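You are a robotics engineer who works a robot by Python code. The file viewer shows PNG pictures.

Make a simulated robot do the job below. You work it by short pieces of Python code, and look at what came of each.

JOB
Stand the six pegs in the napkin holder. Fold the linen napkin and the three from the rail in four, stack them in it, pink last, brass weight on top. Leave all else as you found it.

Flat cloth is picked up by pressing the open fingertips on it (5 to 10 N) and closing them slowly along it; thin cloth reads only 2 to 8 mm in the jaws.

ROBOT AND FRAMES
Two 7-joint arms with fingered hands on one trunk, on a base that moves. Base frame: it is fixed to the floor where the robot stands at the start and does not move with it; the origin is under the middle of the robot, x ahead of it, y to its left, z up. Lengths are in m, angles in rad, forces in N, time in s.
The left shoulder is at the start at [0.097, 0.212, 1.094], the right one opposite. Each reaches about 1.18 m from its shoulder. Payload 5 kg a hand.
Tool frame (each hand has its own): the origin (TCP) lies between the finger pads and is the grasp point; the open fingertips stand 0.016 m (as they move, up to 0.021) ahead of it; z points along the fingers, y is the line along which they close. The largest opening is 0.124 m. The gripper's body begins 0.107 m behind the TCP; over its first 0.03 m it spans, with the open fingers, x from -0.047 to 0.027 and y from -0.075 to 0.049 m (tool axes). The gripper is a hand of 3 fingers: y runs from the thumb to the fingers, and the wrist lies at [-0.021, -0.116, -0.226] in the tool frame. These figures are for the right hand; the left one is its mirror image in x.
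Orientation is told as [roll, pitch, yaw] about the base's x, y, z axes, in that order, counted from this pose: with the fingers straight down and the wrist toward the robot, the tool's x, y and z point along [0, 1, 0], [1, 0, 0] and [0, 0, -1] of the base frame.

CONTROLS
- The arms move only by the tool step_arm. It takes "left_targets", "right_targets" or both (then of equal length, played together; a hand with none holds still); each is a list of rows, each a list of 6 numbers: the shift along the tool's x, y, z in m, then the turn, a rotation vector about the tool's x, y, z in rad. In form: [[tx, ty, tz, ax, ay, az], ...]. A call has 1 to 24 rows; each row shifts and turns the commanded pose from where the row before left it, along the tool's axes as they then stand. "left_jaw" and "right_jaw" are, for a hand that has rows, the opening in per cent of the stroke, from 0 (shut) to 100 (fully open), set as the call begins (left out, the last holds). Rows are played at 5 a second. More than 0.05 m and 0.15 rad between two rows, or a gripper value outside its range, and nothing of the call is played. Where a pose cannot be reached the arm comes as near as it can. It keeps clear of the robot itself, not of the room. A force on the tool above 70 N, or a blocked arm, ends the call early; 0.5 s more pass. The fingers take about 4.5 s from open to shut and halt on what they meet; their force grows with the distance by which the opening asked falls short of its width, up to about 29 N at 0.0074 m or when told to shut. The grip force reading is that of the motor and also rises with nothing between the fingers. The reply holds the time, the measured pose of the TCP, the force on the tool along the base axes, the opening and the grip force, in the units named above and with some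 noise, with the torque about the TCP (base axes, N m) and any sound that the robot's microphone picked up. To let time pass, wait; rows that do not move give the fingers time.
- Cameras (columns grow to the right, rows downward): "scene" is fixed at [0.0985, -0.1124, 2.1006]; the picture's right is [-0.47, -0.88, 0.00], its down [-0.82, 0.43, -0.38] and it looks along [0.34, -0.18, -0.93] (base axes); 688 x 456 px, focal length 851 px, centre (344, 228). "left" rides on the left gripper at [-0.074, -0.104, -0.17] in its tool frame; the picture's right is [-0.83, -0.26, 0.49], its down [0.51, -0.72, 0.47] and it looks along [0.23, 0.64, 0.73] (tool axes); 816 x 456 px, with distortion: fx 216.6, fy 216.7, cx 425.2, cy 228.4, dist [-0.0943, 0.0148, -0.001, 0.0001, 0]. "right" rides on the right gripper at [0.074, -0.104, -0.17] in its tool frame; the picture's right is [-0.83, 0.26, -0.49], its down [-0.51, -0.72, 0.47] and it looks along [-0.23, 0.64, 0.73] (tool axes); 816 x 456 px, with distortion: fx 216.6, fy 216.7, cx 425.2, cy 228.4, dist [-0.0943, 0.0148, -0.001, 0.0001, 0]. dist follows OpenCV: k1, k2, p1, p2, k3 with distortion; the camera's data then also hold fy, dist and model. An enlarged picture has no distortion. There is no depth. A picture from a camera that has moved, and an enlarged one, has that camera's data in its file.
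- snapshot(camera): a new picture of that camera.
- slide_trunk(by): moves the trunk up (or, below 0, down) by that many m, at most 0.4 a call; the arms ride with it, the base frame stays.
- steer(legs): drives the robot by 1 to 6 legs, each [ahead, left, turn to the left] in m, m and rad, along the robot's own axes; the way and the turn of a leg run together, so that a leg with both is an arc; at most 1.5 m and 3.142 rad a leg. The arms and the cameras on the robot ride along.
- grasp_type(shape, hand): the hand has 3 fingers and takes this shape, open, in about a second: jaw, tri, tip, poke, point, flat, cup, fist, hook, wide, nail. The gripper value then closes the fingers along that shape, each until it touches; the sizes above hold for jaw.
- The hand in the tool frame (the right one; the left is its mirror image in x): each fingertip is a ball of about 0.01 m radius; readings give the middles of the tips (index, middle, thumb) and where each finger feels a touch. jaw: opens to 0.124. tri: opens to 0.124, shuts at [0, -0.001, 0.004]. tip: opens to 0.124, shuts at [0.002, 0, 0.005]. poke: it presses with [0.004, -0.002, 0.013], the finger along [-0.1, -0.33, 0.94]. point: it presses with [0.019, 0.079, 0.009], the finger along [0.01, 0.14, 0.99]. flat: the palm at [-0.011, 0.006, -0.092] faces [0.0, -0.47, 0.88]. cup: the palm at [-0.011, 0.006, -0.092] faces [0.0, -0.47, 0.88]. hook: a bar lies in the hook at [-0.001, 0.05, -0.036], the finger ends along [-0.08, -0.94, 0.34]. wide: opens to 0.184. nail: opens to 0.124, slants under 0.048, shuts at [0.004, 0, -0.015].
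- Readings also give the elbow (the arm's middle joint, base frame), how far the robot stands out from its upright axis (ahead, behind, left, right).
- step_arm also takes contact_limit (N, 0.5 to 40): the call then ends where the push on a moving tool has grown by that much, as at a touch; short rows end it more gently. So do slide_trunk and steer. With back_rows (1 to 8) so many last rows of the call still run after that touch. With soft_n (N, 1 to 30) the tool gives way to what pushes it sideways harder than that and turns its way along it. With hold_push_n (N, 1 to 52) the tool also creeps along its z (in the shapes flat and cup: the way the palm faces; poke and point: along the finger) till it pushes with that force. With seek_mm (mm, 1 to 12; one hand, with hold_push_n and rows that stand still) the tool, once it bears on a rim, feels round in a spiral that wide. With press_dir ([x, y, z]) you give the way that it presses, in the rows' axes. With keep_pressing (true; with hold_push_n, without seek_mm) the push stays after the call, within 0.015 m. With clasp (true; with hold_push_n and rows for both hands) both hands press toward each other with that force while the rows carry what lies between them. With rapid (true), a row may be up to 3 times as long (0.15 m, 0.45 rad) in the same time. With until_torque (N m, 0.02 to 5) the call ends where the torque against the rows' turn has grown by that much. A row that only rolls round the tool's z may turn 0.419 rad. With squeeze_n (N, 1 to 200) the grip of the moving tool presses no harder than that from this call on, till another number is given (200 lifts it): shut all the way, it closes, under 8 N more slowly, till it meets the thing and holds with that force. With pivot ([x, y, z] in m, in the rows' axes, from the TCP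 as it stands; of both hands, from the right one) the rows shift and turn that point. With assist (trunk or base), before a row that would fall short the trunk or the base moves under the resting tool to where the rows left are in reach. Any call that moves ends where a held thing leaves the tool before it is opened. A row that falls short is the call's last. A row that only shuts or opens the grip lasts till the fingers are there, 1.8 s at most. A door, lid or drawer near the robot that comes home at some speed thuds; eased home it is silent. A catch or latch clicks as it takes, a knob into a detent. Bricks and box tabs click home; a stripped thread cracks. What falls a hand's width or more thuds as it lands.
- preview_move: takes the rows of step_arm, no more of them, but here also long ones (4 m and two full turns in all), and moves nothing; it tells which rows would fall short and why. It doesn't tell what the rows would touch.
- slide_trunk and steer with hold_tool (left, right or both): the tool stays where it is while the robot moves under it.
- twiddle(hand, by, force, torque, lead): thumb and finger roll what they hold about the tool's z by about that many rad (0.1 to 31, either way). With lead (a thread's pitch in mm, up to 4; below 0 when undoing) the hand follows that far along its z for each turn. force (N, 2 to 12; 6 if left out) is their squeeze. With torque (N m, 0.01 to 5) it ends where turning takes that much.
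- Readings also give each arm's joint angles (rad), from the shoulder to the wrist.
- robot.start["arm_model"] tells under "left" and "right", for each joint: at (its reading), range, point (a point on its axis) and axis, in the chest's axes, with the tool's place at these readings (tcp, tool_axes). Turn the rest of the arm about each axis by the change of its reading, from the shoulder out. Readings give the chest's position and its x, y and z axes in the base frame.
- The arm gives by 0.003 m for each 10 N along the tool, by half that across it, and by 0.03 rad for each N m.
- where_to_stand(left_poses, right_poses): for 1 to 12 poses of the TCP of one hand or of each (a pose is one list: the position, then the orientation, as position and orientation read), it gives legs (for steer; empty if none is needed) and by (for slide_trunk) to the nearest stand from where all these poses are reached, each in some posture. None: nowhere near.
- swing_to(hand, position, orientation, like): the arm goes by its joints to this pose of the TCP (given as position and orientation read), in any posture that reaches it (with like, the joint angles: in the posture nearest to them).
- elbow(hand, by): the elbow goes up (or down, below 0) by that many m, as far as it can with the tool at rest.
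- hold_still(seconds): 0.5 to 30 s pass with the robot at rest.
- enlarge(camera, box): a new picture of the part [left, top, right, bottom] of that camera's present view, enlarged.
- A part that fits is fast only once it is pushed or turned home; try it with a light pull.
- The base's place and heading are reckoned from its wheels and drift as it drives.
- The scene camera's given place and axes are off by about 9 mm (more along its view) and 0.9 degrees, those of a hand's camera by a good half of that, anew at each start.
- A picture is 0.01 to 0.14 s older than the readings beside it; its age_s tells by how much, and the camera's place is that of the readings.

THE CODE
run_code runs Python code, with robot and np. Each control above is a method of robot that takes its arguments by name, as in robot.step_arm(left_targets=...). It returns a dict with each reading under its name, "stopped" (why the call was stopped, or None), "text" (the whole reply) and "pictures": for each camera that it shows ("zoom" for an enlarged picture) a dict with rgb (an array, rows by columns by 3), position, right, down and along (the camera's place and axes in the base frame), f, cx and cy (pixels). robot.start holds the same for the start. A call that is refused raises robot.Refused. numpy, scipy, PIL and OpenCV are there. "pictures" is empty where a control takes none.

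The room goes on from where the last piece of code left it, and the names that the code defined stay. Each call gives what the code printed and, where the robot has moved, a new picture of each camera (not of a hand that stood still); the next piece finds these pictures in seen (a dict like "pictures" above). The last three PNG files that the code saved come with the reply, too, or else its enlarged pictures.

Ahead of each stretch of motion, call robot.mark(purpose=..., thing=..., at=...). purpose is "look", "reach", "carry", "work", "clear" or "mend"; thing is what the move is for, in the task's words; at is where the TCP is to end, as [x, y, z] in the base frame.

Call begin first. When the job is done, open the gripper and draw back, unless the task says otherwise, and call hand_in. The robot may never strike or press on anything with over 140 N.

Request:
begin()

```text
The code runs in /workdir/runs/start0.
clock: 0.0
left_position: [0.6906, -0.0307, 1.0522]
left_orientation: [0.003, 0.005, -0.003]
left_contact_force: [0.0, 0.0, 0.0]
left_ft_torque: [0.0, 0.0, 0.0]
left_opening: 0.1237
left_gripper_force: 0.0
left_shape: jaw
left_fingertips: [[-0.0093, 0.0709, 0.0041], [0.0159, 0.072, 0.0051], [0.0003, -0.0718, 0.0022]]
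left_joint angles: [2.396, 0.524, -1.384, 1.998, 1.21, -1.688, 1.414]
left_elbow: [0.5191, 0.4201, 1.188]
right_position: [0.4988, -0.6548, 1.0639]
right_orientation: [0.004, 0.01, 0.002]
right_contact_force: [0.0, 0.0, 0.0]
right_ft_torque: [0.0, 0.0, 0.0]
right_opening: 0.1237
right_gripper_force: 0.1
right_shape: jaw
right_fingertips: [[0.0081, 0.0713, 0.0043], [-0.0161, 0.0721, 0.0048], [0.0006, -0.072, 0.0021]]
right_joint angles: [0.457, 1.218, 0.995, 1.937, 1.4, -1.803, 0.07]
right_elbow: [0.094, -0.6709, 0.9571]
trunk travel left (down, up): [-0.283, 0.28]
robot x, y, heading: [0.0006, 0.0019, 0.001]
stands out: [0.79, 0.3, 0.5, 0.77]
chest position: [0.0809, 0.0001, 1.1062]
chest axes: [[0.8115, 0.0001, -0.5843], [-0.0001, 1.0, 0.0], [0.5843, 0.0001, 0.8115]]
at 0 s; pictures: scene, right, left
```

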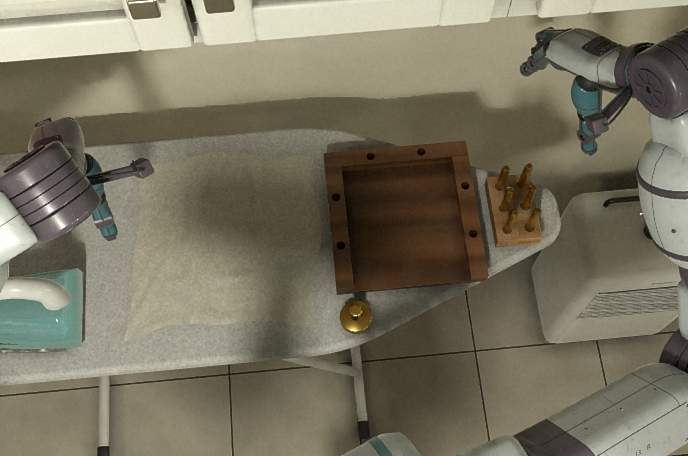

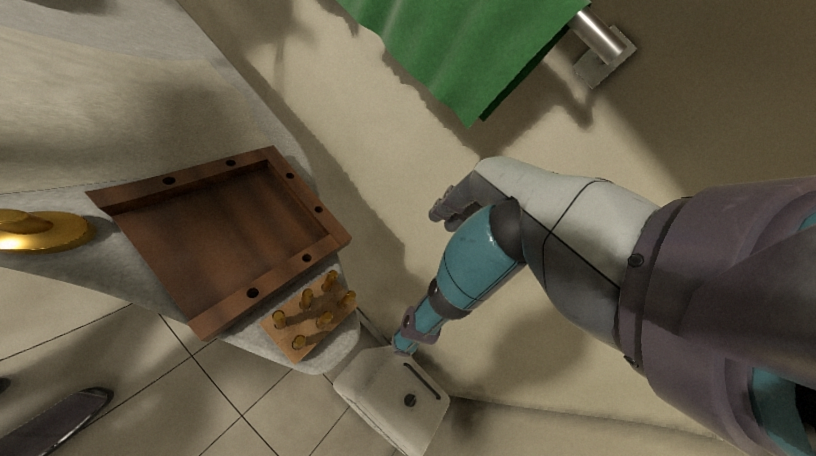

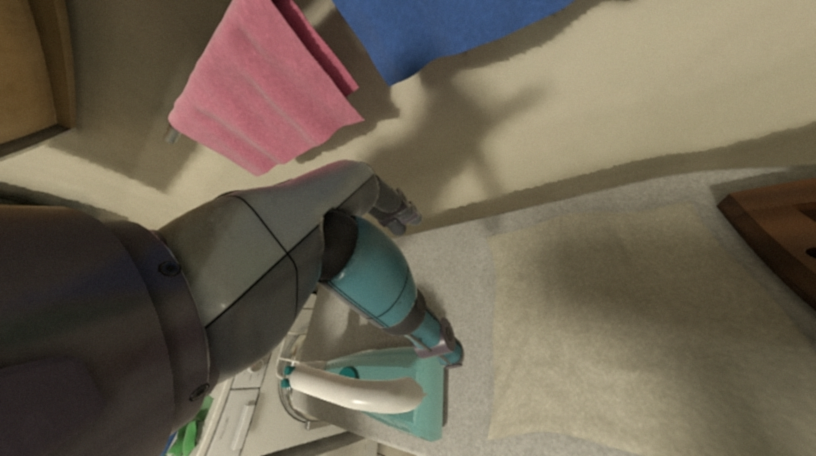

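```python
import numpy as np, cv2, json
from PIL import Image
print(robot.start.keys())
for k,v in robot.start['pictures'].items():
    print(k,{kk:(vv if kk!='rgb' else vv.shape) for kk,vv in v.items()})
print(json.dumps(robot.start['arm_model'],default=lambda o:o.tolist() if hasattr(o,'tolist') else str(o)))
print(robot.start['text'])
r=robot.enlarge(camera='scene',box=[310,120,580,350])
Image.fromarray(r['pictures']['zoom']['rgb']).save('z1.png')
z1=r['pictures']['zoom']
print({kk:(vv if kk!='rgb' else vv.shape) for kk,vv in z1.items()})
r=robot.enlarge(camera='scene',box=[470,150,570,260])
z2=r['pictures']['zoom']
Image.fromarray(z2['rgb']).save('z2.png')
r=robot.enlarge(camera='scene',box=[80,110,380,380])
z3=r['pictures']['zoom']
Image.fromarray(z3['rgb']).save('z3.png')
```

```text
dict_keys(['stopped', 'text', 'clock', 'left_position', 'left_orientation', 'left_contact_force', 'left_ft_torque', 'left_opening', 'left_gripper_force', 'left_shape', 'left_fingertips', 'left_joint angles', 'left_elbow', 'right_position', 'right_orientation', 'right_contact_force', 'right_ft_torque', 'right_opening', 'right_gripper_force', 'right_shape', 'right_fingertips', 'right_joint angles', 'right_elbow', 'trunk travel left (down, up)', 'robot x, y, heading', 'stands out', 'chest position', 'chest axes', 'pictures', 'arm_model'])
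scene {'position': array([ 0.0985, -0.1124,  2.1006]), 'right': array([-0.4673, -0.8841,  0.    ]), 'down': array([-0.8179,  0.4323, -0.3798]), 'along': array([ 0.3358, -0.1775, -0.9251]), 'f': 850.9, 'cx': 344.0, 'cy': 228.0, 'age_s': 0.094, 'rgb': (456, 688, 3)}
right {'position': array([ 0.3969, -0.5822,  1.2353]), 'right': array([ 0.2682, -0.8314,  0.4867]), 'down': array([-0.726 , -0.5065, -0.4652]), 'along': array([ 0.6334, -0.2286, -0.7394]), 'f': 216.6, 'cx': 425.2, 'cy': 228.4, 'fy': 216.7, 'dist': array([-0.0943,  0.0148, -0.001 ,  0.0001,  0.    ]), 'model': 'radial', 'age_s': 0.07, 'rgb': (456, 816, 3)}
left {'position': array([ 0.5882, -0.1033,  1.2216]), 'right': array([-0.2679, -0.8271, -0.4939]), 'down': array([-0.7227,  0.5116, -0.4647]), 'along': array([ 0.6372,  0.2325, -0.7348]), 'f': 216.6, 'cx': 425.2, 'cy': 228.4, 'fy': 216.7, 'dist': array([-0.0943,  0.0148, -0.001 ,  0.0001,  0.    ]), 'model': 'radial', 'age_s': 0.095, 'rgb': (456, 816, 3)}
{"left": {"at": [2.39669, 0.52342, -1.3837, 1.99893, 1.20969, -1.68791, 1.41337], "range": [[-1.15192, 2.96706], [-0.40143, 2.56563], [-2.56563, 2.56563], [0.03491, 2.51327], [-2.86234, 2.86234], [-2.00713, 2.00713], [-3.00197, 3.00197]], "point": [[0.02, 0.1279, 0.0], [0.02, 0.2117, 0.0], [0.1042, 0.2835, 0.0914], [0.3079, 0.4203, 0.3221], [0.3208, 0.2852, 0.3755], [0.3012, -0.0096, 0.4292], [0.3536, -0.0096, 0.4125]], "axis": [[0.0, -1.0, 0.0], [-0.7352, 0.0, 0.6778], [-0.5871, -0.4999, -0.6368], [0.7854, -0.1611, -0.5976], [0.0653, 0.9817, -0.1788], [-0.2984, -0.1518, -0.9423], [-0.9533, -0.0005, 0.302]], "slides": [false, false, false, false, false, false, false], "tcp": [0.5262, -0.0306, 0.3124], "tool_axes": [[0.0011, 1.0, 0.005], [0.8149, -0.0038, 0.5796], [0.5796, 0.0035, -0.8149]]}, "right": {"at": [0.4571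, 1.21911, 0.99414, 1.93679, 1.40028, -1.80293, 0.06964], "range": [[-1.15192, 2.96706], [-0.40143, 2.56563], [-2.56563, 2.56563], [0.03491, 2.51327], [-2.86234, 2.86234], [-2.00713, 2.00713], [-3.00197, 3.00197]], "point": [[0.02, -0.128, 0.0], [0.02, -0.2117, 0.0], [0.0418, -0.3465, -0.0444], [0.0978, -0.6712, -0.1139], [0.1158, -0.697, 0.0285], [0.1392, -0.6771, 0.3272], [0.1916, -0.677, 0.3103]], "axis": [[0.0, -1.0, 0.0], [-0.8974, 0.0, -0.4413], [0.152, -0.9388, -0.3091], [-0.9781, -0.1878, 0.0893], [0.0781, 0.0663, 0.9947], [0.024, -0.9976, 0.0646], [0.952, 0.0031, -0.3062]], "slides": [false, false, false, false, false, false, false], "tcp": [0.3637, -0.655, 0.2096], "tool_axes": [[-0.0027, 1.0, 0.0016], [0.8174, 0.0013, 0.576], [0.576, 0.0029, -0.8174]]}}
clock: 0.0
left_position: [0.6906, -0.0307, 1.0522]
left_orientation: [0.003, 0.005, -0.003]
left_contact_force: [0.0, 0.0, 0.0]
left_ft_torque: [0.0, 0.0, 0.0]
left_opening: 0.1237
left_gripper_force: 0.0
left_shape: jaw
left_fingertips: [[-0.0093, 0.0709, 0.0041], [0.0159, 0.072, 0.0051], [0.0003, -0.0718, 0.0022]]
left_joint angles: [2.396, 0.524, -1.384, 1.998, 1.21, -1.688, 1.414]
left_elbow: [0.5191, 0.4201, 1.188]
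right_position: [0.4988, -0.6548, 1.0639]
right_orientation: [0.004, 0.01, 0.002]
right_contact_force: [0.0, 0.0, 0.0]
right_ft_torque: [0.0, 0.0, 0.0]
right_opening: 0.1237
right_gripper_force: 0.1
right_shape: jaw
right_fingertips: [[0.0081, 0.0713, 0.0043], [-0.0161, 0.0721, 0.0048], [0.0006, -0.072, 0.0021]]
right_joint angles: [0.457, 1.218, 0.995, 1.937, 1.4, -1.803, 0.07]
right_elbow: [0.094, -0.6709, 0.9571]
trunk travel left (down, up): [-0.283, 0.28]
robot x, y, heading: [0.0006, 0.0019, 0.001]
stands out: [0.79, 0.3, 0.5, 0.77]
chest position: [0.0809, 0.0001, 1.1062]
chest axes: [[0.8115, 0.0001, -0.5843], [-0.0001, 1.0, 0.0], [0.5843, 0.0001, 0.8115]]
{'position': array([ 0.0985, -0.1124,  2.1006]), 'right': array([-0.4673, -0.8841,  0.    ]), 'down': array([-0.8179,  0.4323, -0.3798]), 'along': array([ 0.3358, -0.1775, -0.9251]), 'f': 1687.0, 'cx': 143.8, 'cy': 214.1, 'age_s': 0.094, 'rgb': (456, 688, 3)}
at 0 s; pictures: z1.png, z2.png, z3.png
```

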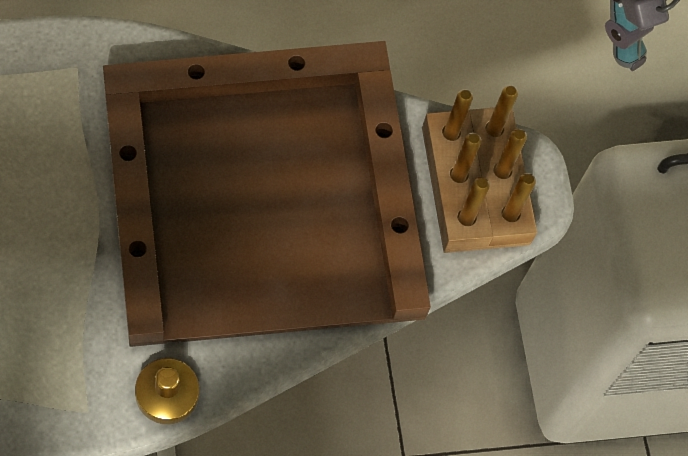

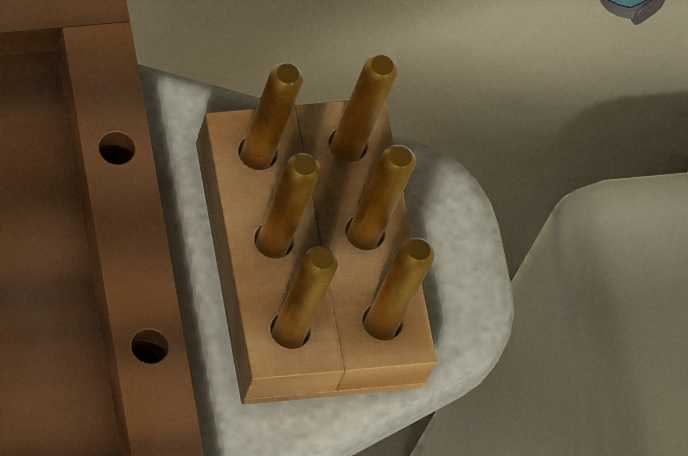

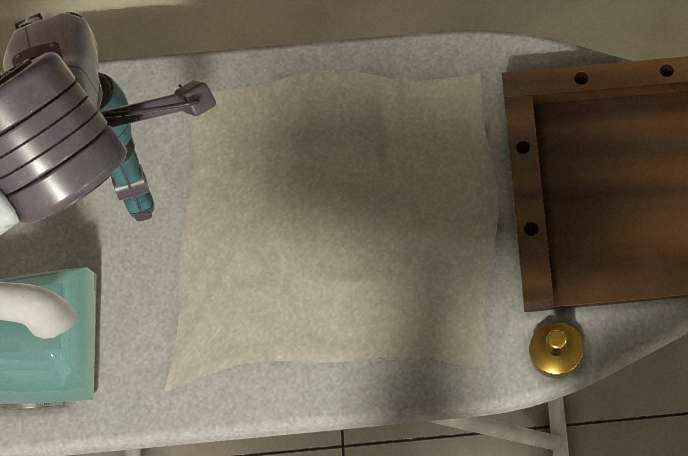

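```python
def zoom(cam,box,name=None):
    r=robot.enlarge(camera=cam,box=list(box))
    z=r['pictures']['zoom']
    if name: Image.fromarray(z['rgb']).save(name)
    return z
def ray(c,u,v):
    if 'dist' in c and c.get('dist') is not None and np.any(c['dist']):
        K=np.array([[c['f'],0,c['cx']],[0,c.get('fy',c['f']),c['cy']],[0,0,1.]])
        p=cv2.undistortPointsIter(np.array([[[u,v]]],float),K,np.array(c['dist'],float),None,None,(cv2.TERM_CRITERIA_COUNT|cv2.TERM_CRITERIA_EPS,100,1e-9))[0,0]
        x,y=p
    else:
        x=(u-c['cx'])/c['f']; y=(v-c['cy'])/c.get('fy',c['f'])
    d=np.array(c['along'])+x*np.array(c['right'])+y*np.array(c['down'])
    return np.array(c['position']),d/np.linalg.norm(d)
def onz(c,u,v,z):
    o,d=ray(c,u,v); return o+d*(z-o[2])/d[2]
def proj(c,P):
    P=np.array(P,float); q=P-np.array(c['position'])
    x=q@np.array(c['right']); y=q@np.array(c['down']); z=q@np.array(c['along'])
    x=x/z;y=y/z
    if 'dist' in c and c.get('dist') is not None and np.any(c['dist']):
        k1,k2,p1,p2,k3=c['dist']; r2=x*x+y*y; s=1+k1*r2+k2*r2*r2+k3*r2**3
        x,y=x*s+2*p1*x*y+p2*(r2+2*x*x), y*s+p1*(r2+2*y*y)+2*p2*x*y
    return np.stack([c['cx']+c['f']*x,c['cy']+c.get('fy',c['f'])*y],-1)
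def tri(*obs):
    A=np.zeros((3,3));b=np.zeros(3);rs=[]
    for c,u,v in obs:
        o,d=ray(c,u,v);M=np.eye(3)-np.outer(d,d);A+=M;b+=M@o;rs.append((o,M))
    P=np.linalg.solve(A,b)
    return P,[round(float(np.linalg.norm(M@(P-o))),4) for o,M in rs]
np.set_printoptions(precision=4,suppress=True,linewidth=150)
S0=robot.start['pictures']
zr1=zoom('right',[70,130,390,390],'z1.png')
zr2=zoom('right',[240,245,380,375],'z2.png')
zr3=zoom('right',[300,0,680,200],'z3.png')
for z in (zr1,zr2,zr3): print({kk:(vv if kk!='rgb' else vv.shape) for kk,vv in z.items()})
```

```text
{'position': array([ 0.3969, -0.5822,  1.2353]), 'right': array([ 0.2682, -0.8314,  0.4867]), 'down': array([-0.726 , -0.5065, -0.4652]), 'along': array([ 0.6334, -0.2286, -0.7394]), 'f': 325.8, 'cx': 747.6, 'cy': 170.7, 'age_s': 0.07, 'rgb': (453, 816, 3)}
{'position': array([ 0.3969, -0.5822,  1.2353]), 'right': array([ 0.2682, -0.8314,  0.4867]), 'down': array([-0.726 , -0.5065, -0.4652]), 'along': array([ 0.6334, -0.2286, -0.7394]), 'f': 660.8, 'cx': 794.6, 'cy': -51.1, 'age_s': 0.07, 'rgb': (453, 816, 3)}
{'position': array([ 0.3969, -0.5822,  1.2353]), 'right': array([ 0.2682, -0.8314,  0.4867]), 'down': array([-0.726 , -0.5065, -0.4652]), 'along': array([ 0.6334, -0.2286, -0.7394]), 'f': 400.6, 'cx': 263.8, 'cy': 499.3, 'age_s': 0.07, 'rgb': (453, 816, 3)}
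at 0 s; pictures: z1.png, z2.png, z3.png
```

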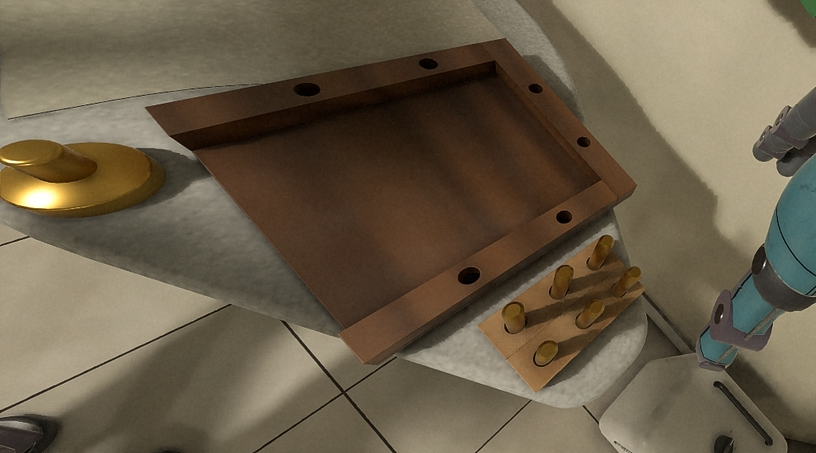

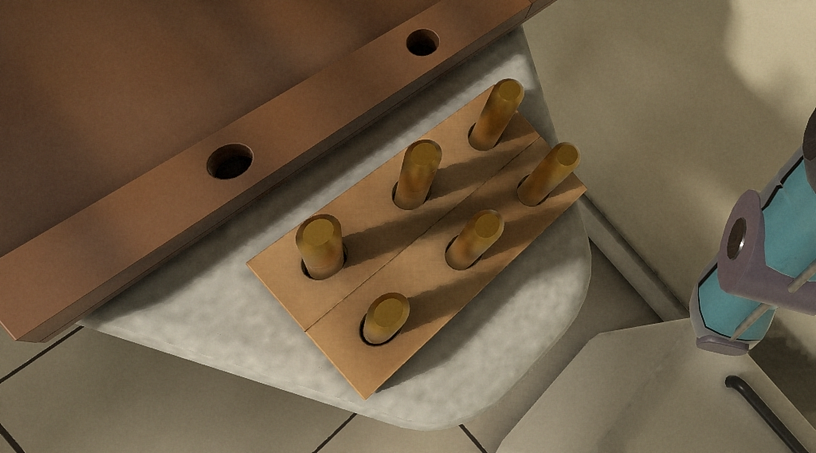

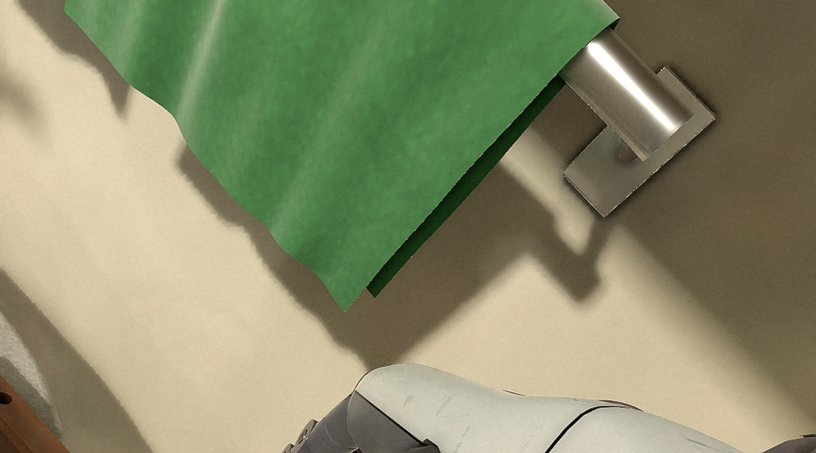

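```python
holes_s=[(137.5,249),(127.5,153),(196.5,72),(296.5,63.5),(384,130.5),(399.5,226)]
holes_r=[(307,90),(428,64),(535.5,89),(583.5,142),(563.5,217),(469,275.5)]
for a,b in zip(holes_s,holes_r): print('hole',tri((z1,*a),(zr1,*b)))
for a,b in zip([(129,343),(104,66),(386,41),(429,313)],[(145,106),(505,38),(637,184),(364,363)]): print('corner',tri((z1,*a),(zr1,*b)))
ps=[(288,73),(382,64),(305,163),(401,155),(323,258),(420,249)]
pr=[(510,89),(568,153),(425,152),(489,222),(319,231),(392,307)]
for a,b in zip(ps,pr): print('pegtop',tri((z2,*a),(zr2,*b)))
ps=[(257.5,152),(348,144),(273.5,240),(365,232),(290,330),(383,322)]
pr=[(483,135),(531,191),(409,195),(461,255),(323,260),(377,329)]
for a,b in zip(ps,pr): print('pegbase',tri((z2,*a),(zr2,*b)))
print('wt top',tri((z1,168,377),(zr1,27,152)))
zl1=zoom('left',[150,0,600,200],'z1.png')
zl2=zoom('left',[440,150,816,456],'z2.png')
zs4=zoom('scene',[0,0,400,200],'z3.png')
```

```text
hole (array([ 0.5095, -0.3234,  0.9098]), [0.0017, 0.0017])
hole (array([ 0.5814, -0.3533,  0.9116]), [0.0003, 0.0003])
hole (array([ 0.6155, -0.4327,  0.9156]), [0.0005, 0.0005])
hole (array([ 0.5835, -0.5042,  0.9218]), [0.0002, 0.0002])
hole (array([ 0.5028, -0.5338,  0.9257]), [0.0025, 0.0025])
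hole (array([ 0.4341, -0.5054,  0.916 ]), [0.0046, 0.0046])
corner (array([ 0.4516, -0.2833,  0.9053]), [0.0053, 0.0053])
corner (array([ 0.6554, -0.3713,  0.9129]), [0.0006, 0.0006])
corner (array([ 0.5628, -0.5713,  0.9353]), [0.0006, 0.0006])
corner (array([ 0.3681, -0.4908,  0.9039]), [0.0063, 0.0063])
pegtop (array([ 0.477 , -0.5771,  0.9948]), [0.0033, 0.0033])
pegtop (array([ 0.4632, -0.6046,  1.0017]), [0.0041, 0.0041])
pegtop (array([ 0.4481, -0.5658,  0.9881]), [0.0045, 0.0045])
pegtop (array([ 0.4356, -0.5951,  0.9901]), [0.0058, 0.0058])
pegtop (array([ 0.4174, -0.5538,  0.9809]), [0.0055, 0.0055])
pegtop (array([ 0.4059, -0.5845,  0.9793]), [0.0069, 0.0069])
pegbase (array([ 0.4771, -0.5768,  0.9299]), [0.0036, 0.0036])
pegbase (array([ 0.4636, -0.6055,  0.9344]), [0.0043, 0.0043])
pegbase (array([ 0.447 , -0.5655,  0.9223]), [0.004, 0.004])
pegbase (array([ 0.4342, -0.5952,  0.9241]), [0.0049, 0.0049])
pegbase (array([ 0.4165, -0.5533,  0.9163]), [0.0052, 0.0052])
pegbase (array([ 0.4032, -0.5835,  0.9173]), [0.0056, 0.0056])
wt top (array([ 0.4085, -0.2942,  0.9197]), [0.0029, 0.0029])
at 0 s; pictures: z1.png, z2.png, z3.png
```

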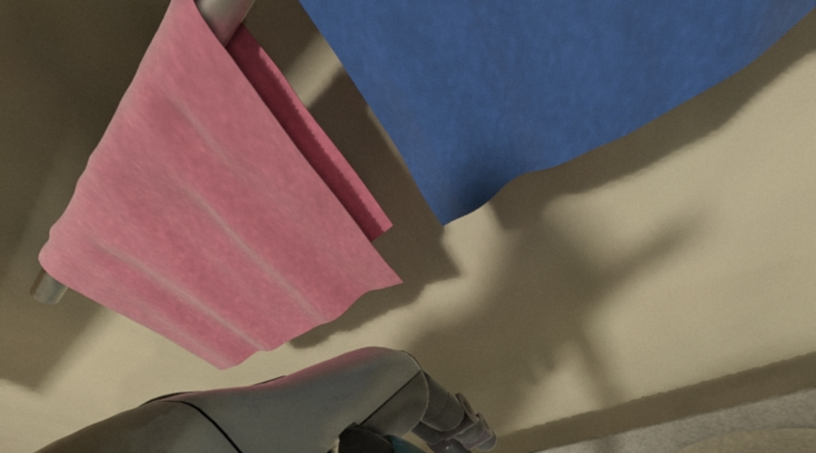

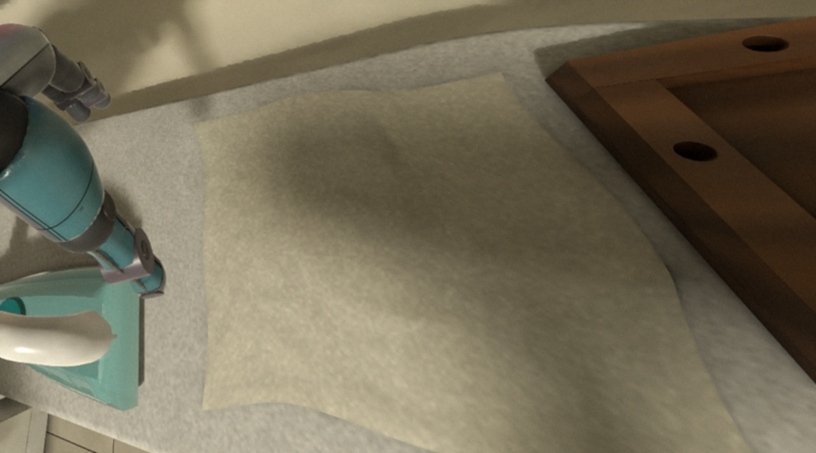

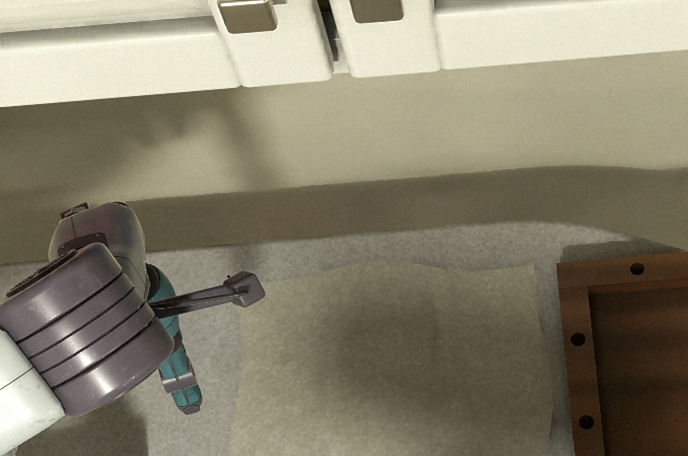

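```python
for a,b,nm in [((481,73),(503,72),'linen back right'),((166,391),(203,409),'linen front left')]:
    print(nm,tri((z3,*a),(zl2,*b)))
print('hole',tri((z3,523,147.5),(zl2,695,151)),tri((z3,581.5,78),(zl2,765,44)))
for z in (0.885,):
    for p in [(481,73),(486,367),(166,391),(187,90)]: print('linen',onz(z3,*p,z))
    print('board back',onz(z3,110,56,z),onz(z3,440,32,z)); print('board front',onz(z3,20,452,z),onz(z3,460,417,z))
    print('iron',onz(z3,95,268,z+.02),onz(z3,93,398,z+.02))
for z in (1.4,1.5,1.6):
    print('cab',z,onz(S0['scene'],0,62,z),onz(S0['scene'],680,13,z))
# rail rays
for c,u,v,nm in [(zl1,43,297,'rail left end'),(zl1,218,15,'rail'),(zl1,403,283,'pink FR'),(zl1,392,227,'pink back R'),(zl1,222,369,'pink FL'),(zl1,444,225,'blue FL'),(zr3,345,311,'green FR'),(zr3,375,296,'green back R'),(zr3,665,140,'rail right end'),(zr3,590,60,'rail')]:
    o,d=ray(c,u,v)
    n=np.array([np.cos(-.43),np.sin(-.43),0])
    print(nm,[ (o+d*(D-o@n)/(d@n)).round(3) for D in (0.8,0.85)])
zoom('left',[0,0,420,230],'z1.png');zoom('right',[400,0,816,230],'z2.png');zoom('left',[100,250,480,456],'z3.png');
```

```text
linen back right (array([ 0.682 , -0.361 ,  0.8753]), [0.0014, 0.0014])
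linen front left (array([0.5323, 0.0228, 0.8817]), [0.0001, 0.0001])
hole (array([ 0.5838, -0.3548,  0.9016]), [0.0012, 0.0012]) (array([ 0.6218, -0.4367,  0.9006]), [0.001, 0.001])
linen [ 0.6789 -0.3596  0.885 ]
linen [ 0.4205 -0.2328  0.885 ]
linen [0.531  0.0223 0.885 ]
linen [ 0.7925 -0.1061  0.885 ]
board back [ 0.8603 -0.0552  0.885 ] [ 0.7366 -0.3449  0.885 ]
board front [0.5396 0.1526 0.885 ] [ 0.3914 -0.1927  0.885 ]
iron [0.6565 0.0331 0.905 ] [0.5472 0.0773 0.905 ]
cab 1.4 [ 0.6618 -0.0337  1.4   ] [ 0.4009 -0.6497  1.4   ]
cab 1.5 [ 0.5814 -0.0449  1.5   ] [ 0.3578 -0.573   1.5   ]
cab 1.6 [ 0.501  -0.0562  1.6   ] [ 0.3146 -0.4963  1.6   ]
rail left end [array([0.984, 0.226, 1.267]), array([1.073, 0.3  , 1.278])]
rail [array([ 0.85 , -0.066,  1.263]), array([ 0.909, -0.057,  1.273])]
pink FR [array([ 0.857, -0.051,  1.134]), array([ 0.917, -0.039,  1.114])]
pink back R [array([ 0.848, -0.071,  1.166]), array([ 0.906, -0.063,  1.153])]
pink FL [array([0.962, 0.178, 1.147]), array([1.046, 0.242, 1.131])]
blue FL [array([ 0.835, -0.099,  1.152]), array([ 0.89 , -0.098,  1.136])]
green FR [array([ 0.599, -0.613,  1.152]), array([ 0.65 , -0.621,  1.131])]
green back R [array([ 0.596, -0.62 ,  1.167]), array([ 0.647, -0.629,  1.15 ])]
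rail right end [array([ 0.58 , -0.654,  1.255]), array([ 0.627, -0.672,  1.26 ])]
rail [array([ 0.594, -0.624,  1.255]), array([ 0.644, -0.635,  1.26 ])]
at 0 s; pictures: z1.png, z2.png, z3.png
```

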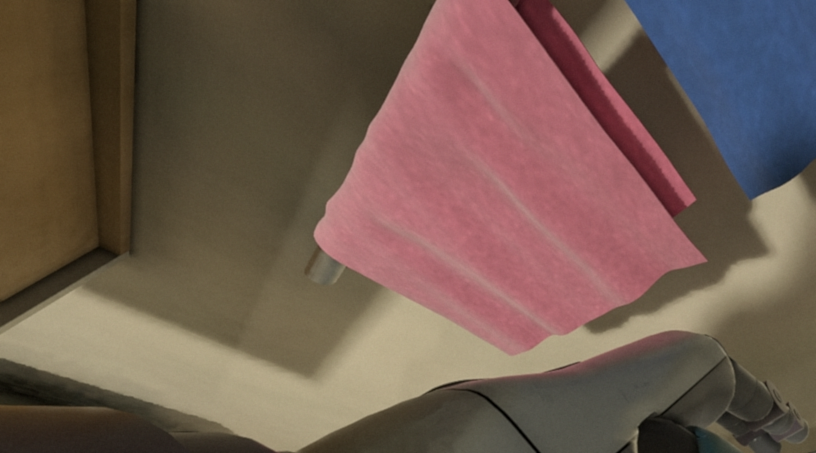

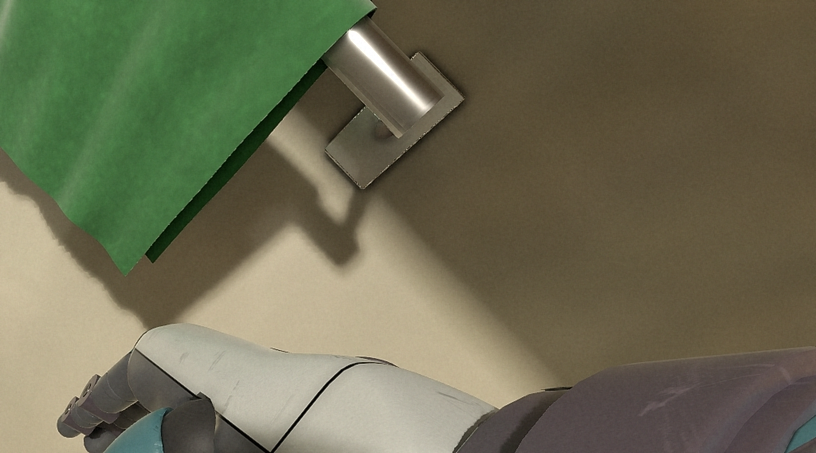

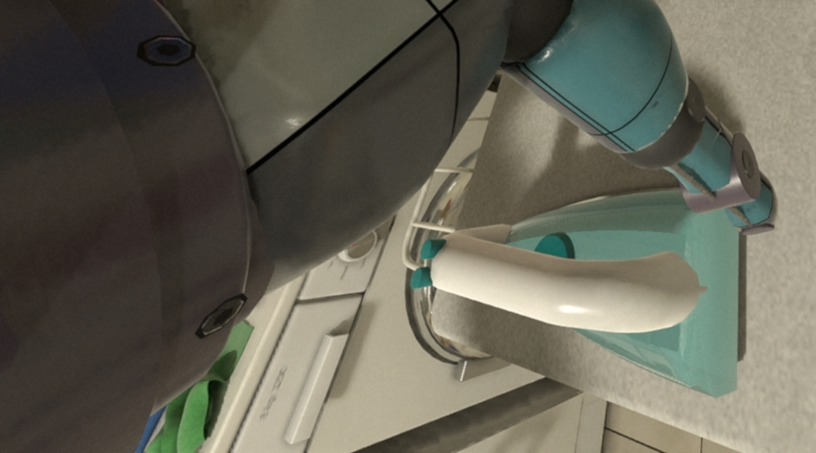

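```python
from scipy.spatial.transform import Rotation as Rot, Slerp
from scipy.optimize import least_squares
import pickle, copy
R0=np.array([[0,1,0],[1,0,0],[0,0,-1.]])
def Rof(o): return Rot.from_euler('xyz',o).as_matrix()@R0
def oof(R): return Rot.from_matrix(R@R0.T).as_euler('xyz')
PSI=-0.403
RW=Rot.from_euler('z',PSI).as_matrix()
def W(a,b=None,z=None):
    v=np.array(a if b is None else [a,b,z],float); return v@RW.T
def toW(p): return np.array(p,float)@RW
last=robot.start
def pose(h,r=None):
    r=r or last
    return np.array(r[h+'_position']),Rof(r[h+'_orientation'])
CAL={'scene':np.zeros(6),'left':np.zeros(6),'right':np.zeros(6)}
def cal(c,d=None):
    d=CAL[c['cam']] if d is None else d
    M=np.stack([c['right'],c['down'],c['along']],1)
    U,_,Vt=np.linalg.svd(M);M=U@Vt
    M2=M@Rot.from_rotvec(d[3:]).as_matrix()
    e=dict(c); e['position']=np.array(c['position'])+M@d[:3]; e['right'],e['down'],e['along']=M2.T
    return e
def zoom(cam,box,name=None):
    r=robot.enlarge(camera=cam,box=[int(round(x)) for x in box])
    z=r['pictures']['zoom']; z['cam']=cam
    if name: Image.fromarray(z['rgb']).save(name)
    return z
def snap(cam):
    z=robot.snapshot(camera=cam)['pictures'][cam]; z['cam']=cam; return z
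def zoom_at(c,P,hw=50,name=None):
    H_,W_=c['rgb'].shape[:2]
    u,v=proj(cal(c),P); hh=hw*H_/W_
    u=np.clip(u,hw,W_-hw); v=np.clip(v,hh,H_-hh)
    return zoom(c['cam'],[u-hw,v-hh,u+hw,v+hh],name)
def ortho(c,ctr,half,res,calib=True):
    # top view in W frame: up=+a, left=+b ; ctr in W
    if np.isscalar(half): half=(half,half)
    na,nb=int(round(2*half[0]/res)),int(round(2*half[1]/res))
    A=ctr[0]+half[0]-(np.arange(na)+.5)*res; B=ctr[1]+half[1]-(np.arange(nb)+.5)*res
    AA,BB=np.meshgrid(A,B,indexing='ij')
    P=W(np.stack([AA,BB,np.full_like(AA,ctr[2])],-1).reshape(-1,3))
    cc=cal(c) if calib else c
    uv=proj(cc,P).reshape(na,nb,2).astype(np.float32)-0.5
    bad=((P-cc['position'])@cc['along']).reshape(na,nb)<0.01
    uv[bad]=-100
    return cv2.remap(c['rgb'],uv[...,0],uv[...,1],cv2.INTER_CUBIC),A,B
def save(im,name): Image.fromarray(np.ascontiguousarray(im)).save(name)
for k in S0: S0[k]['cam']=k
for z in (z1,z2,z3,zs4): z['cam']='scene'
for z in (zr1,zr2,zr3): z['cam']='right'
for z in (zl1,zl2): z['cam']='left'
Hs=[tri((z1,*a),(zr1,*b))[0] for a,b in zip(holes_s,holes_r)]
V0={}
V0['scene']=[zoom_at(S0['scene'],h,57) for h in Hs]
V0['right']=[zoom_at(S0['right'],h,40) for h in Hs]
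V0['left']=[zoom_at(S0['left'],h,40) for h in Hs[:4]]
rows=[]
for k in V0:
    ims=[ortho(c,toW(h),0.018,0.0002)[0] for c,h in zip(V0[k],Hs)]
    while len(ims)<6: ims.append(ims[0]*0)
    rows.append(np.hstack(ims)); print(k,[c['f'] for c in V0[k]])
save(np.vstack(rows),'z1.png')
```

```text
scene [5135.3, 5105.4, 5135.3, 5105.4, 5135.3, 5135.3]
right [1627.7, 1716.9, 1928.6, 2044.0, 1992.5, 1771.6]
left [1673.4, 1851.9, 1807.6, 1666.7]
at 0 s; pictures: z1.png
```

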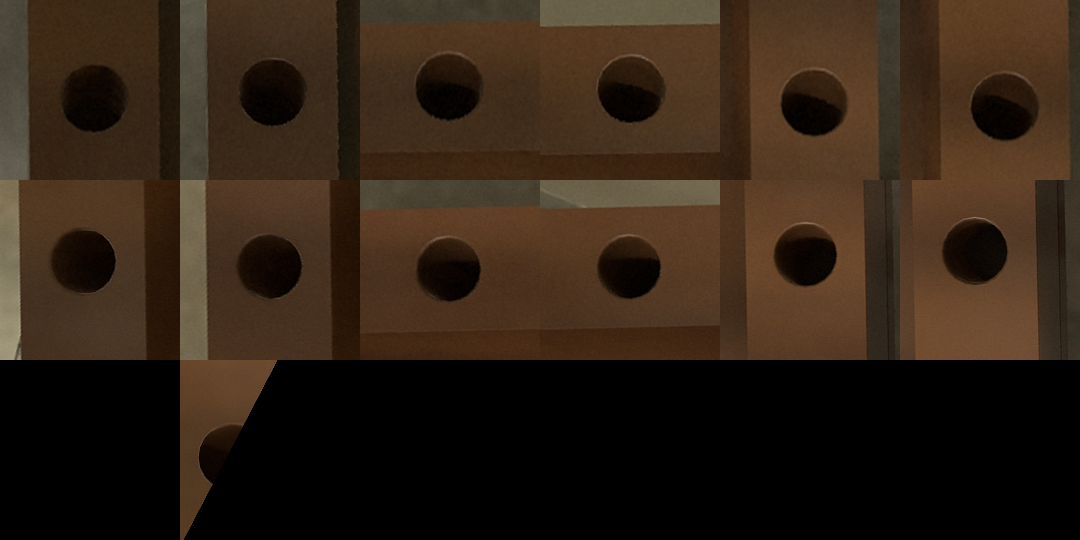

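```python
def fitcircle(c,P,r0=0.00675,search=0.006,res=0.0001,show=False,sign=1):
    ctr=toW(P); half=search+r0*1.5
    im,A,B=ortho(c,ctr,half,res)
    g=np.log(cv2.GaussianBlur(im.astype(np.float32).sum(2),(0,0),1.5)+20)
    gy,gx=np.gradient(g)
    th=np.linspace(0,2*np.pi,90,endpoint=False)
    from scipy.ndimage import map_coordinates as mc
    def sc(x):
        u=x[0]+x[2]*np.cos(th); v=x[1]+x[2]*np.sin(th)
        d=mc(gx,[v,u],order=1)*np.cos(th)+mc(gy,[v,u],order=1)*np.sin(th)
        return -np.mean(np.sqrt(np.abs(d)+1e-4)*(0.3+0.7*(sign*d>0)))
    n=im.shape[0]; best=[]
    for r in (0.94*r0/res,r0/res,1.05*r0/res):
        k=np.zeros((2*int(r)+7,)*2,np.float32);kx=k.copy();ky=k.copy();m=int(r)+3
        for t in np.linspace(0,2*np.pi,360,endpoint=False):
            kx[int(round(m+r*np.sin(t))),int(round(m+r*np.cos(t)))]+=np.cos(t); ky[int(round(m+r*np.sin(t))),int(round(m+r*np.cos(t)))]+=np.sin(t)
        mag=np.sqrt(np.hypot(gx,gy))+1e-6
        s=sign*(cv2.filter2D(gx/mag,-1,kx)+cv2.filter2D(gy/mag,-1,ky))
        q=int(search/res); s2=s[n//2-q:n//2+q,n//2-q:n//2+q]; i,j=np.unravel_index(s2.argmax(),s2.shape)
        best.append((s2.max(),j+n//2-q,i+n//2-q,r))
    from scipy.optimize import minimize
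    b=max(best); x0=np.array(b[1:],float)
    x=minimize(sc,x0,method='Nelder-Mead',options=dict(initial_simplex=np.vstack([x0,x0+1.5*np.eye(3)]))).x
    Pw=np.array([A[0]-x[1]*res,B[0]-x[0]*res,ctr[2]])
    im=im.copy(); 
    for t in th[::3]: cv2.circle(im,(int(round(x[0]+x[2]*np.cos(t))),int(round(x[1]+x[2]*np.sin(t)))),1,(0,255,0),-1)
    return proj(cal(c),W(Pw)),Pw,x[2]*res,im
OBS=[]  # (cam dict, name, u, v)
for k in ('scene','right'):
    for i,(c,h) in enumerate(zip(V0[k],Hs)):
        uv,Pw,r,im=fitcircle(c,h); OBS.append((c,'H%d'%(i+1),*uv)); print(k,i,Pw,round(r*2000,2))
OBS.append((zl2,'H2',695,151));OBS.append((zl2,'H3',765,44))
def rows_from(p,R,poses):
    rows=[]
    for q,Q in poses:
        rows.append([*map(float,R.T@(q-p)),*map(float,Rot.from_matrix(R.T@Q).as_rotvec())]); p,R=q,Q
    return rows
def interp(wps,s):
    # wps list of (p,R); s in [0,len-1]
    i=min(int(s),len(wps)-2); f=s-i
    (p,R),(q,Q)=wps[i],wps[i+1]
    return p+(q-p)*f, R@Rot.from_rotvec(f*Rot.from_matrix(R.T@Q).as_rotvec()).as_matrix()
def plan(wp,step=0.035,rstep=0.11,ease=True,nmin=1):
    # wp: {hand:[(p,R),...]} equal lengths; returns {hand:[poses]}
    full={h:[pose(h)]+[(np.array(p,float),R) for p,R in w] for h,w in wp.items()}
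    m=len(next(iter(full.values())))
    L=np.zeros(m-1)
    for w in full.values():
        for i in range(m-1):
            L[i]=max(L[i],np.linalg.norm(w[i+1][0]-w[i][0])/step,Rot.from_matrix(w[i][1].T@w[i+1][1]).magnitude()/rstep,1e-6)
    T=L.sum(); C=np.r_[0,np.cumsum(L)]
    n=max(nmin,int(np.ceil(T+(1.0 if ease and T>1.5 else 0))))
    wts=np.ones(n)
    if ease and n>=3: wts[0]=wts[-1]=0.5
    ss=np.interp(np.cumsum(wts)/wts.sum()*T,C,np.arange(m))
    return {h:[interp(w,s) for s in ss] for h,w in full.items()}
def rep(r=None,hs=('left','right')):
    r=r or last
    if r.get('stopped'): print('STOPPED:',r['stopped'])
    for h in hs:
        o=np.array(r[h+'_orientation']); 
        print(h[0],'W',toW(r[h+'_position']),'rpyW',oof(RW.T@Rof(o)).round(3),'F',toW(r[h+'_contact_force']).round(1),'open',r[h+'_opening'],'g',r[h+'_gripper_force'],'elbW',toW(r[h+'_elbow']).round(2),'t',r['clock'])
    for l in r['text'].split('\n'):
        if not any(l.startswith(k) for k in ('clock','left_','right_','trunk travel','robot x','stands out','chest')): print('  |',l)
        elif 'touch' in l: print('  |',l)
def play(ps,jaw=None,hold=0,quiet=False,**kw):
    global last
    rows={h:rows_from(*pose(h),p)+[[0.]*6]*hold for h,p in ps.items()}
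    n=len(next(iter(rows.values())))
    k=int(np.ceil(n/24)); sz=int(np.ceil(n/k))
    for i in range(0,n,sz):
        a={h+'_targets':r[i:i+sz] for h,r in rows.items()}
        if jaw and i==0:
            for h,j in jaw.items(): a[h+'_jaw']=float(j)
        last=robot.step_arm(**a,**kw)
        if last['stopped']: break
    if not quiet or last['stopped']: rep(hs=tuple(ps))
    return last
def go(wp,jaw=None,step=0.035,rstep=0.11,ease=True,nmin=1,hold=0,quiet=False,**kw):
    return play(plan(wp,step,rstep,ease,nmin),jaw,hold,quiet,**kw)
def prev(wp):
    a={h+'_targets':rows_from(*pose(h),[(np.array(p),R) for p,R in w]) for h,w in wp.items()}
    r=robot.preview_move(**a); print(r['text']); return r
def RWo(r=0,p=0,y=0): return RW@Rof([r,p,y])
def pct(w): return 100*w/0.124
Rpeg=RWo(0,0,np.pi/4)
tgt=np.array([0.477,-0.577,1.015])
prev({'right':[(tgt,Rpeg),(tgt-[0,0,0.05],Rpeg),(Hs[0]+[0,0,0.1],Rpeg),(Hs[2]+[0,0,0.05],Rpeg)]})
robot.mark(purpose='reach',thing='first peg',at=[0.477,-0.577,0.96])
go({'right':[(tgt,Rpeg)]},jaw={'right':pct(0.03)},step=0.015,rstep=0.04,hold=2)
print(last['text']); print(last['pictures'].keys())
```

```text
scene 0 [ 0.5939 -0.0985  0.9098] 13.15
scene 1 [ 0.673  -0.0975  0.9116] 13.08
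scene 2 [ 0.7366 -0.1563  0.9156] 12.98
scene 3 [ 0.7346 -0.2352  0.9218] 13.03
scene 4 [ 0.6693 -0.2947  0.9257] 12.94
scene 5 [ 0.5942 -0.2976  0.916 ] 13.16
right 0 [ 0.5972 -0.0964  0.9098] 12.57
right 1 [ 0.6742 -0.0969  0.9116] 12.49
right 2 [ 0.736  -0.1564  0.9156] 12.34
right 3 [ 0.735  -0.2348  0.9218] 12.19
right 4 [ 0.6749 -0.293   0.9257] 12.15
right 5 [ 0.6012 -0.2916  0.916 ] 12.82
every row is in reach
right fingertips at the last pose, as now bent (base frame): [[0.678, -0.398, 0.961], [0.688, -0.421, 0.96], [0.549, -0.46, 0.963]]
r W [ 0.6647 -0.3435  1.0152] rpyW [0.002 0.    0.782] F [ 0.2 -0.2 -0.4] open 0.0292 g 0.0 elbW [ 0.32 -0.58  0.92] t 2.8
  | right joints allow a turn about the tool's z of: [1.396, -1.571]
clock: 2.8
left_position: [0.6906, -0.0307, 1.0521]
left_orientation: [0.003, 0.005, -0.003]
left_contact_force: [0.0, 0.2, 0.1]
left_mean force: [-0.05, 0.08, 0.17]
left_ft_torque: [-0.02, 0.01, -0.01]
left_opening: 0.1237
left_gripper_force: 0.0
left_shape: jaw
left_fingertips: [[-0.0093, 0.0709, 0.0041], [0.0159, 0.072, 0.0051], [0.0003, -0.0718, 0.0022]]
left_joint angles: [2.395, 0.524, -1.384, 2.0, 1.208, -1.686, 1.414]
left_elbow: [0.5191, 0.4201, 1.188]
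right_position: [0.4767, -0.5767, 1.0152]
right_orientation: [0.002, 0.0, 0.379]
right_contact_force: [0.1, -0.3, -0.4]
right_mean force: [0.35, -0.13, -0.16]
right_ft_torque: [0.05, -0.02, 0.03]
right_opening: 0.0292
right_gripper_force: 0.0
right_shape: jaw
right_fingertips: [[0.0078, 0.024, 0.0049], [-0.0145, 0.024, 0.0047], [0.0004, -0.0263, 0.0039]]
right_joint angles: [0.38, 1.129, 1.004, 2.073, 1.592, -1.759, -0.138]
right_elbow: [0.0729, -0.6571, 0.9191]
right joints allow a turn about the tool's z of: [1.396, -1.571]
trunk travel left (down, up): [-0.283, 0.28]
robot x, y, heading: [0.0006, 0.0019, 0.001]
stands out: [0.79, 0.3, 0.5, 0.76]
chest position: [0.081, 0.0002, 1.1071]
chest axes: [[0.812, 0.0001, -0.5837], [-0.0001, 1.0, 0.0], [0.5837, 0.0001, 0.812]]
dict_keys([])
at 3 s; pictures: scene, right
```

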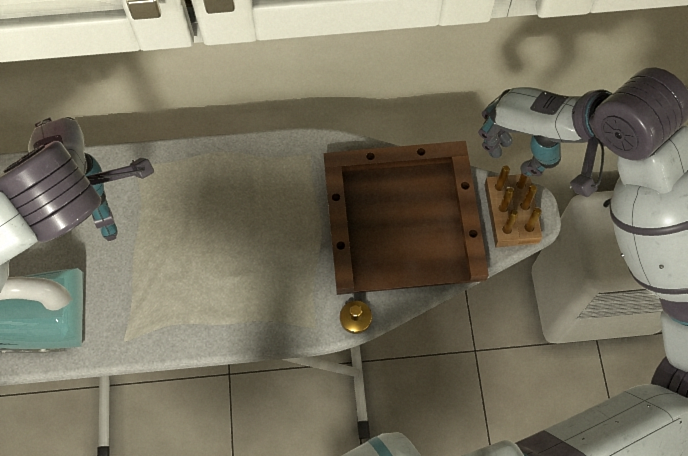

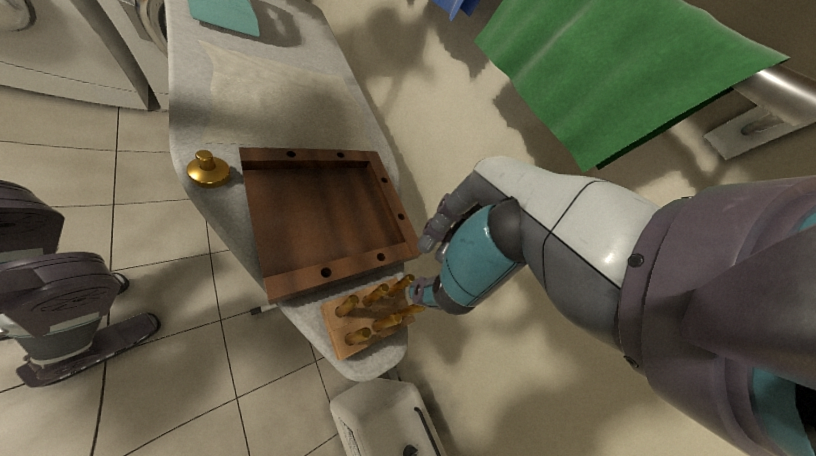

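```python
c1=snap('right'); 
ims=[]
Hs=[onz(cal(o[0]),o[2],o[3],0.90) for o in OBS if o[0]['cam']=='right']
V1=[zoom_at(c1,h,40) for h in Hs]
for i,(c,h) in enumerate(zip(V1,Hs)):
    uv,Pw,r,im=fitcircle(c,h,search=0.008); OBS.append((c,'H%d'%(i+1),*uv)); print(i,toW(h),Pw,round(r*2000,2)); ims.append(cv2.resize(im,(180,180)))
save(np.hstack(ims),'z1.png')
zp1=zoom('right',[310,220,480,370],'z2.png')
zg1=zoom('right',[420,0,816,220],'z3.png')
```

```text
0 [ 0.5973 -0.0878  0.9   ] [ 0.5952 -0.0854  0.9   ] 12.92
1 [ 0.6771 -0.0867  0.9   ] [ 0.6749 -0.0843  0.9   ] 12.88
2 [ 0.743  -0.1455  0.9   ] [ 0.7407 -0.143   0.9   ] 12.86
3 [ 0.7449 -0.2247  0.9   ] [ 0.7425 -0.2223  0.9   ] 12.94
4 [ 0.6816 -0.2857  0.9   ] [ 0.6795 -0.2833  0.9   ] 13.04
5 [ 0.6016 -0.2872  0.9   ] [ 0.5999 -0.2848  0.9   ] 13.2
at 3 s; pictures: z1.png, z2.png, z3.png
```

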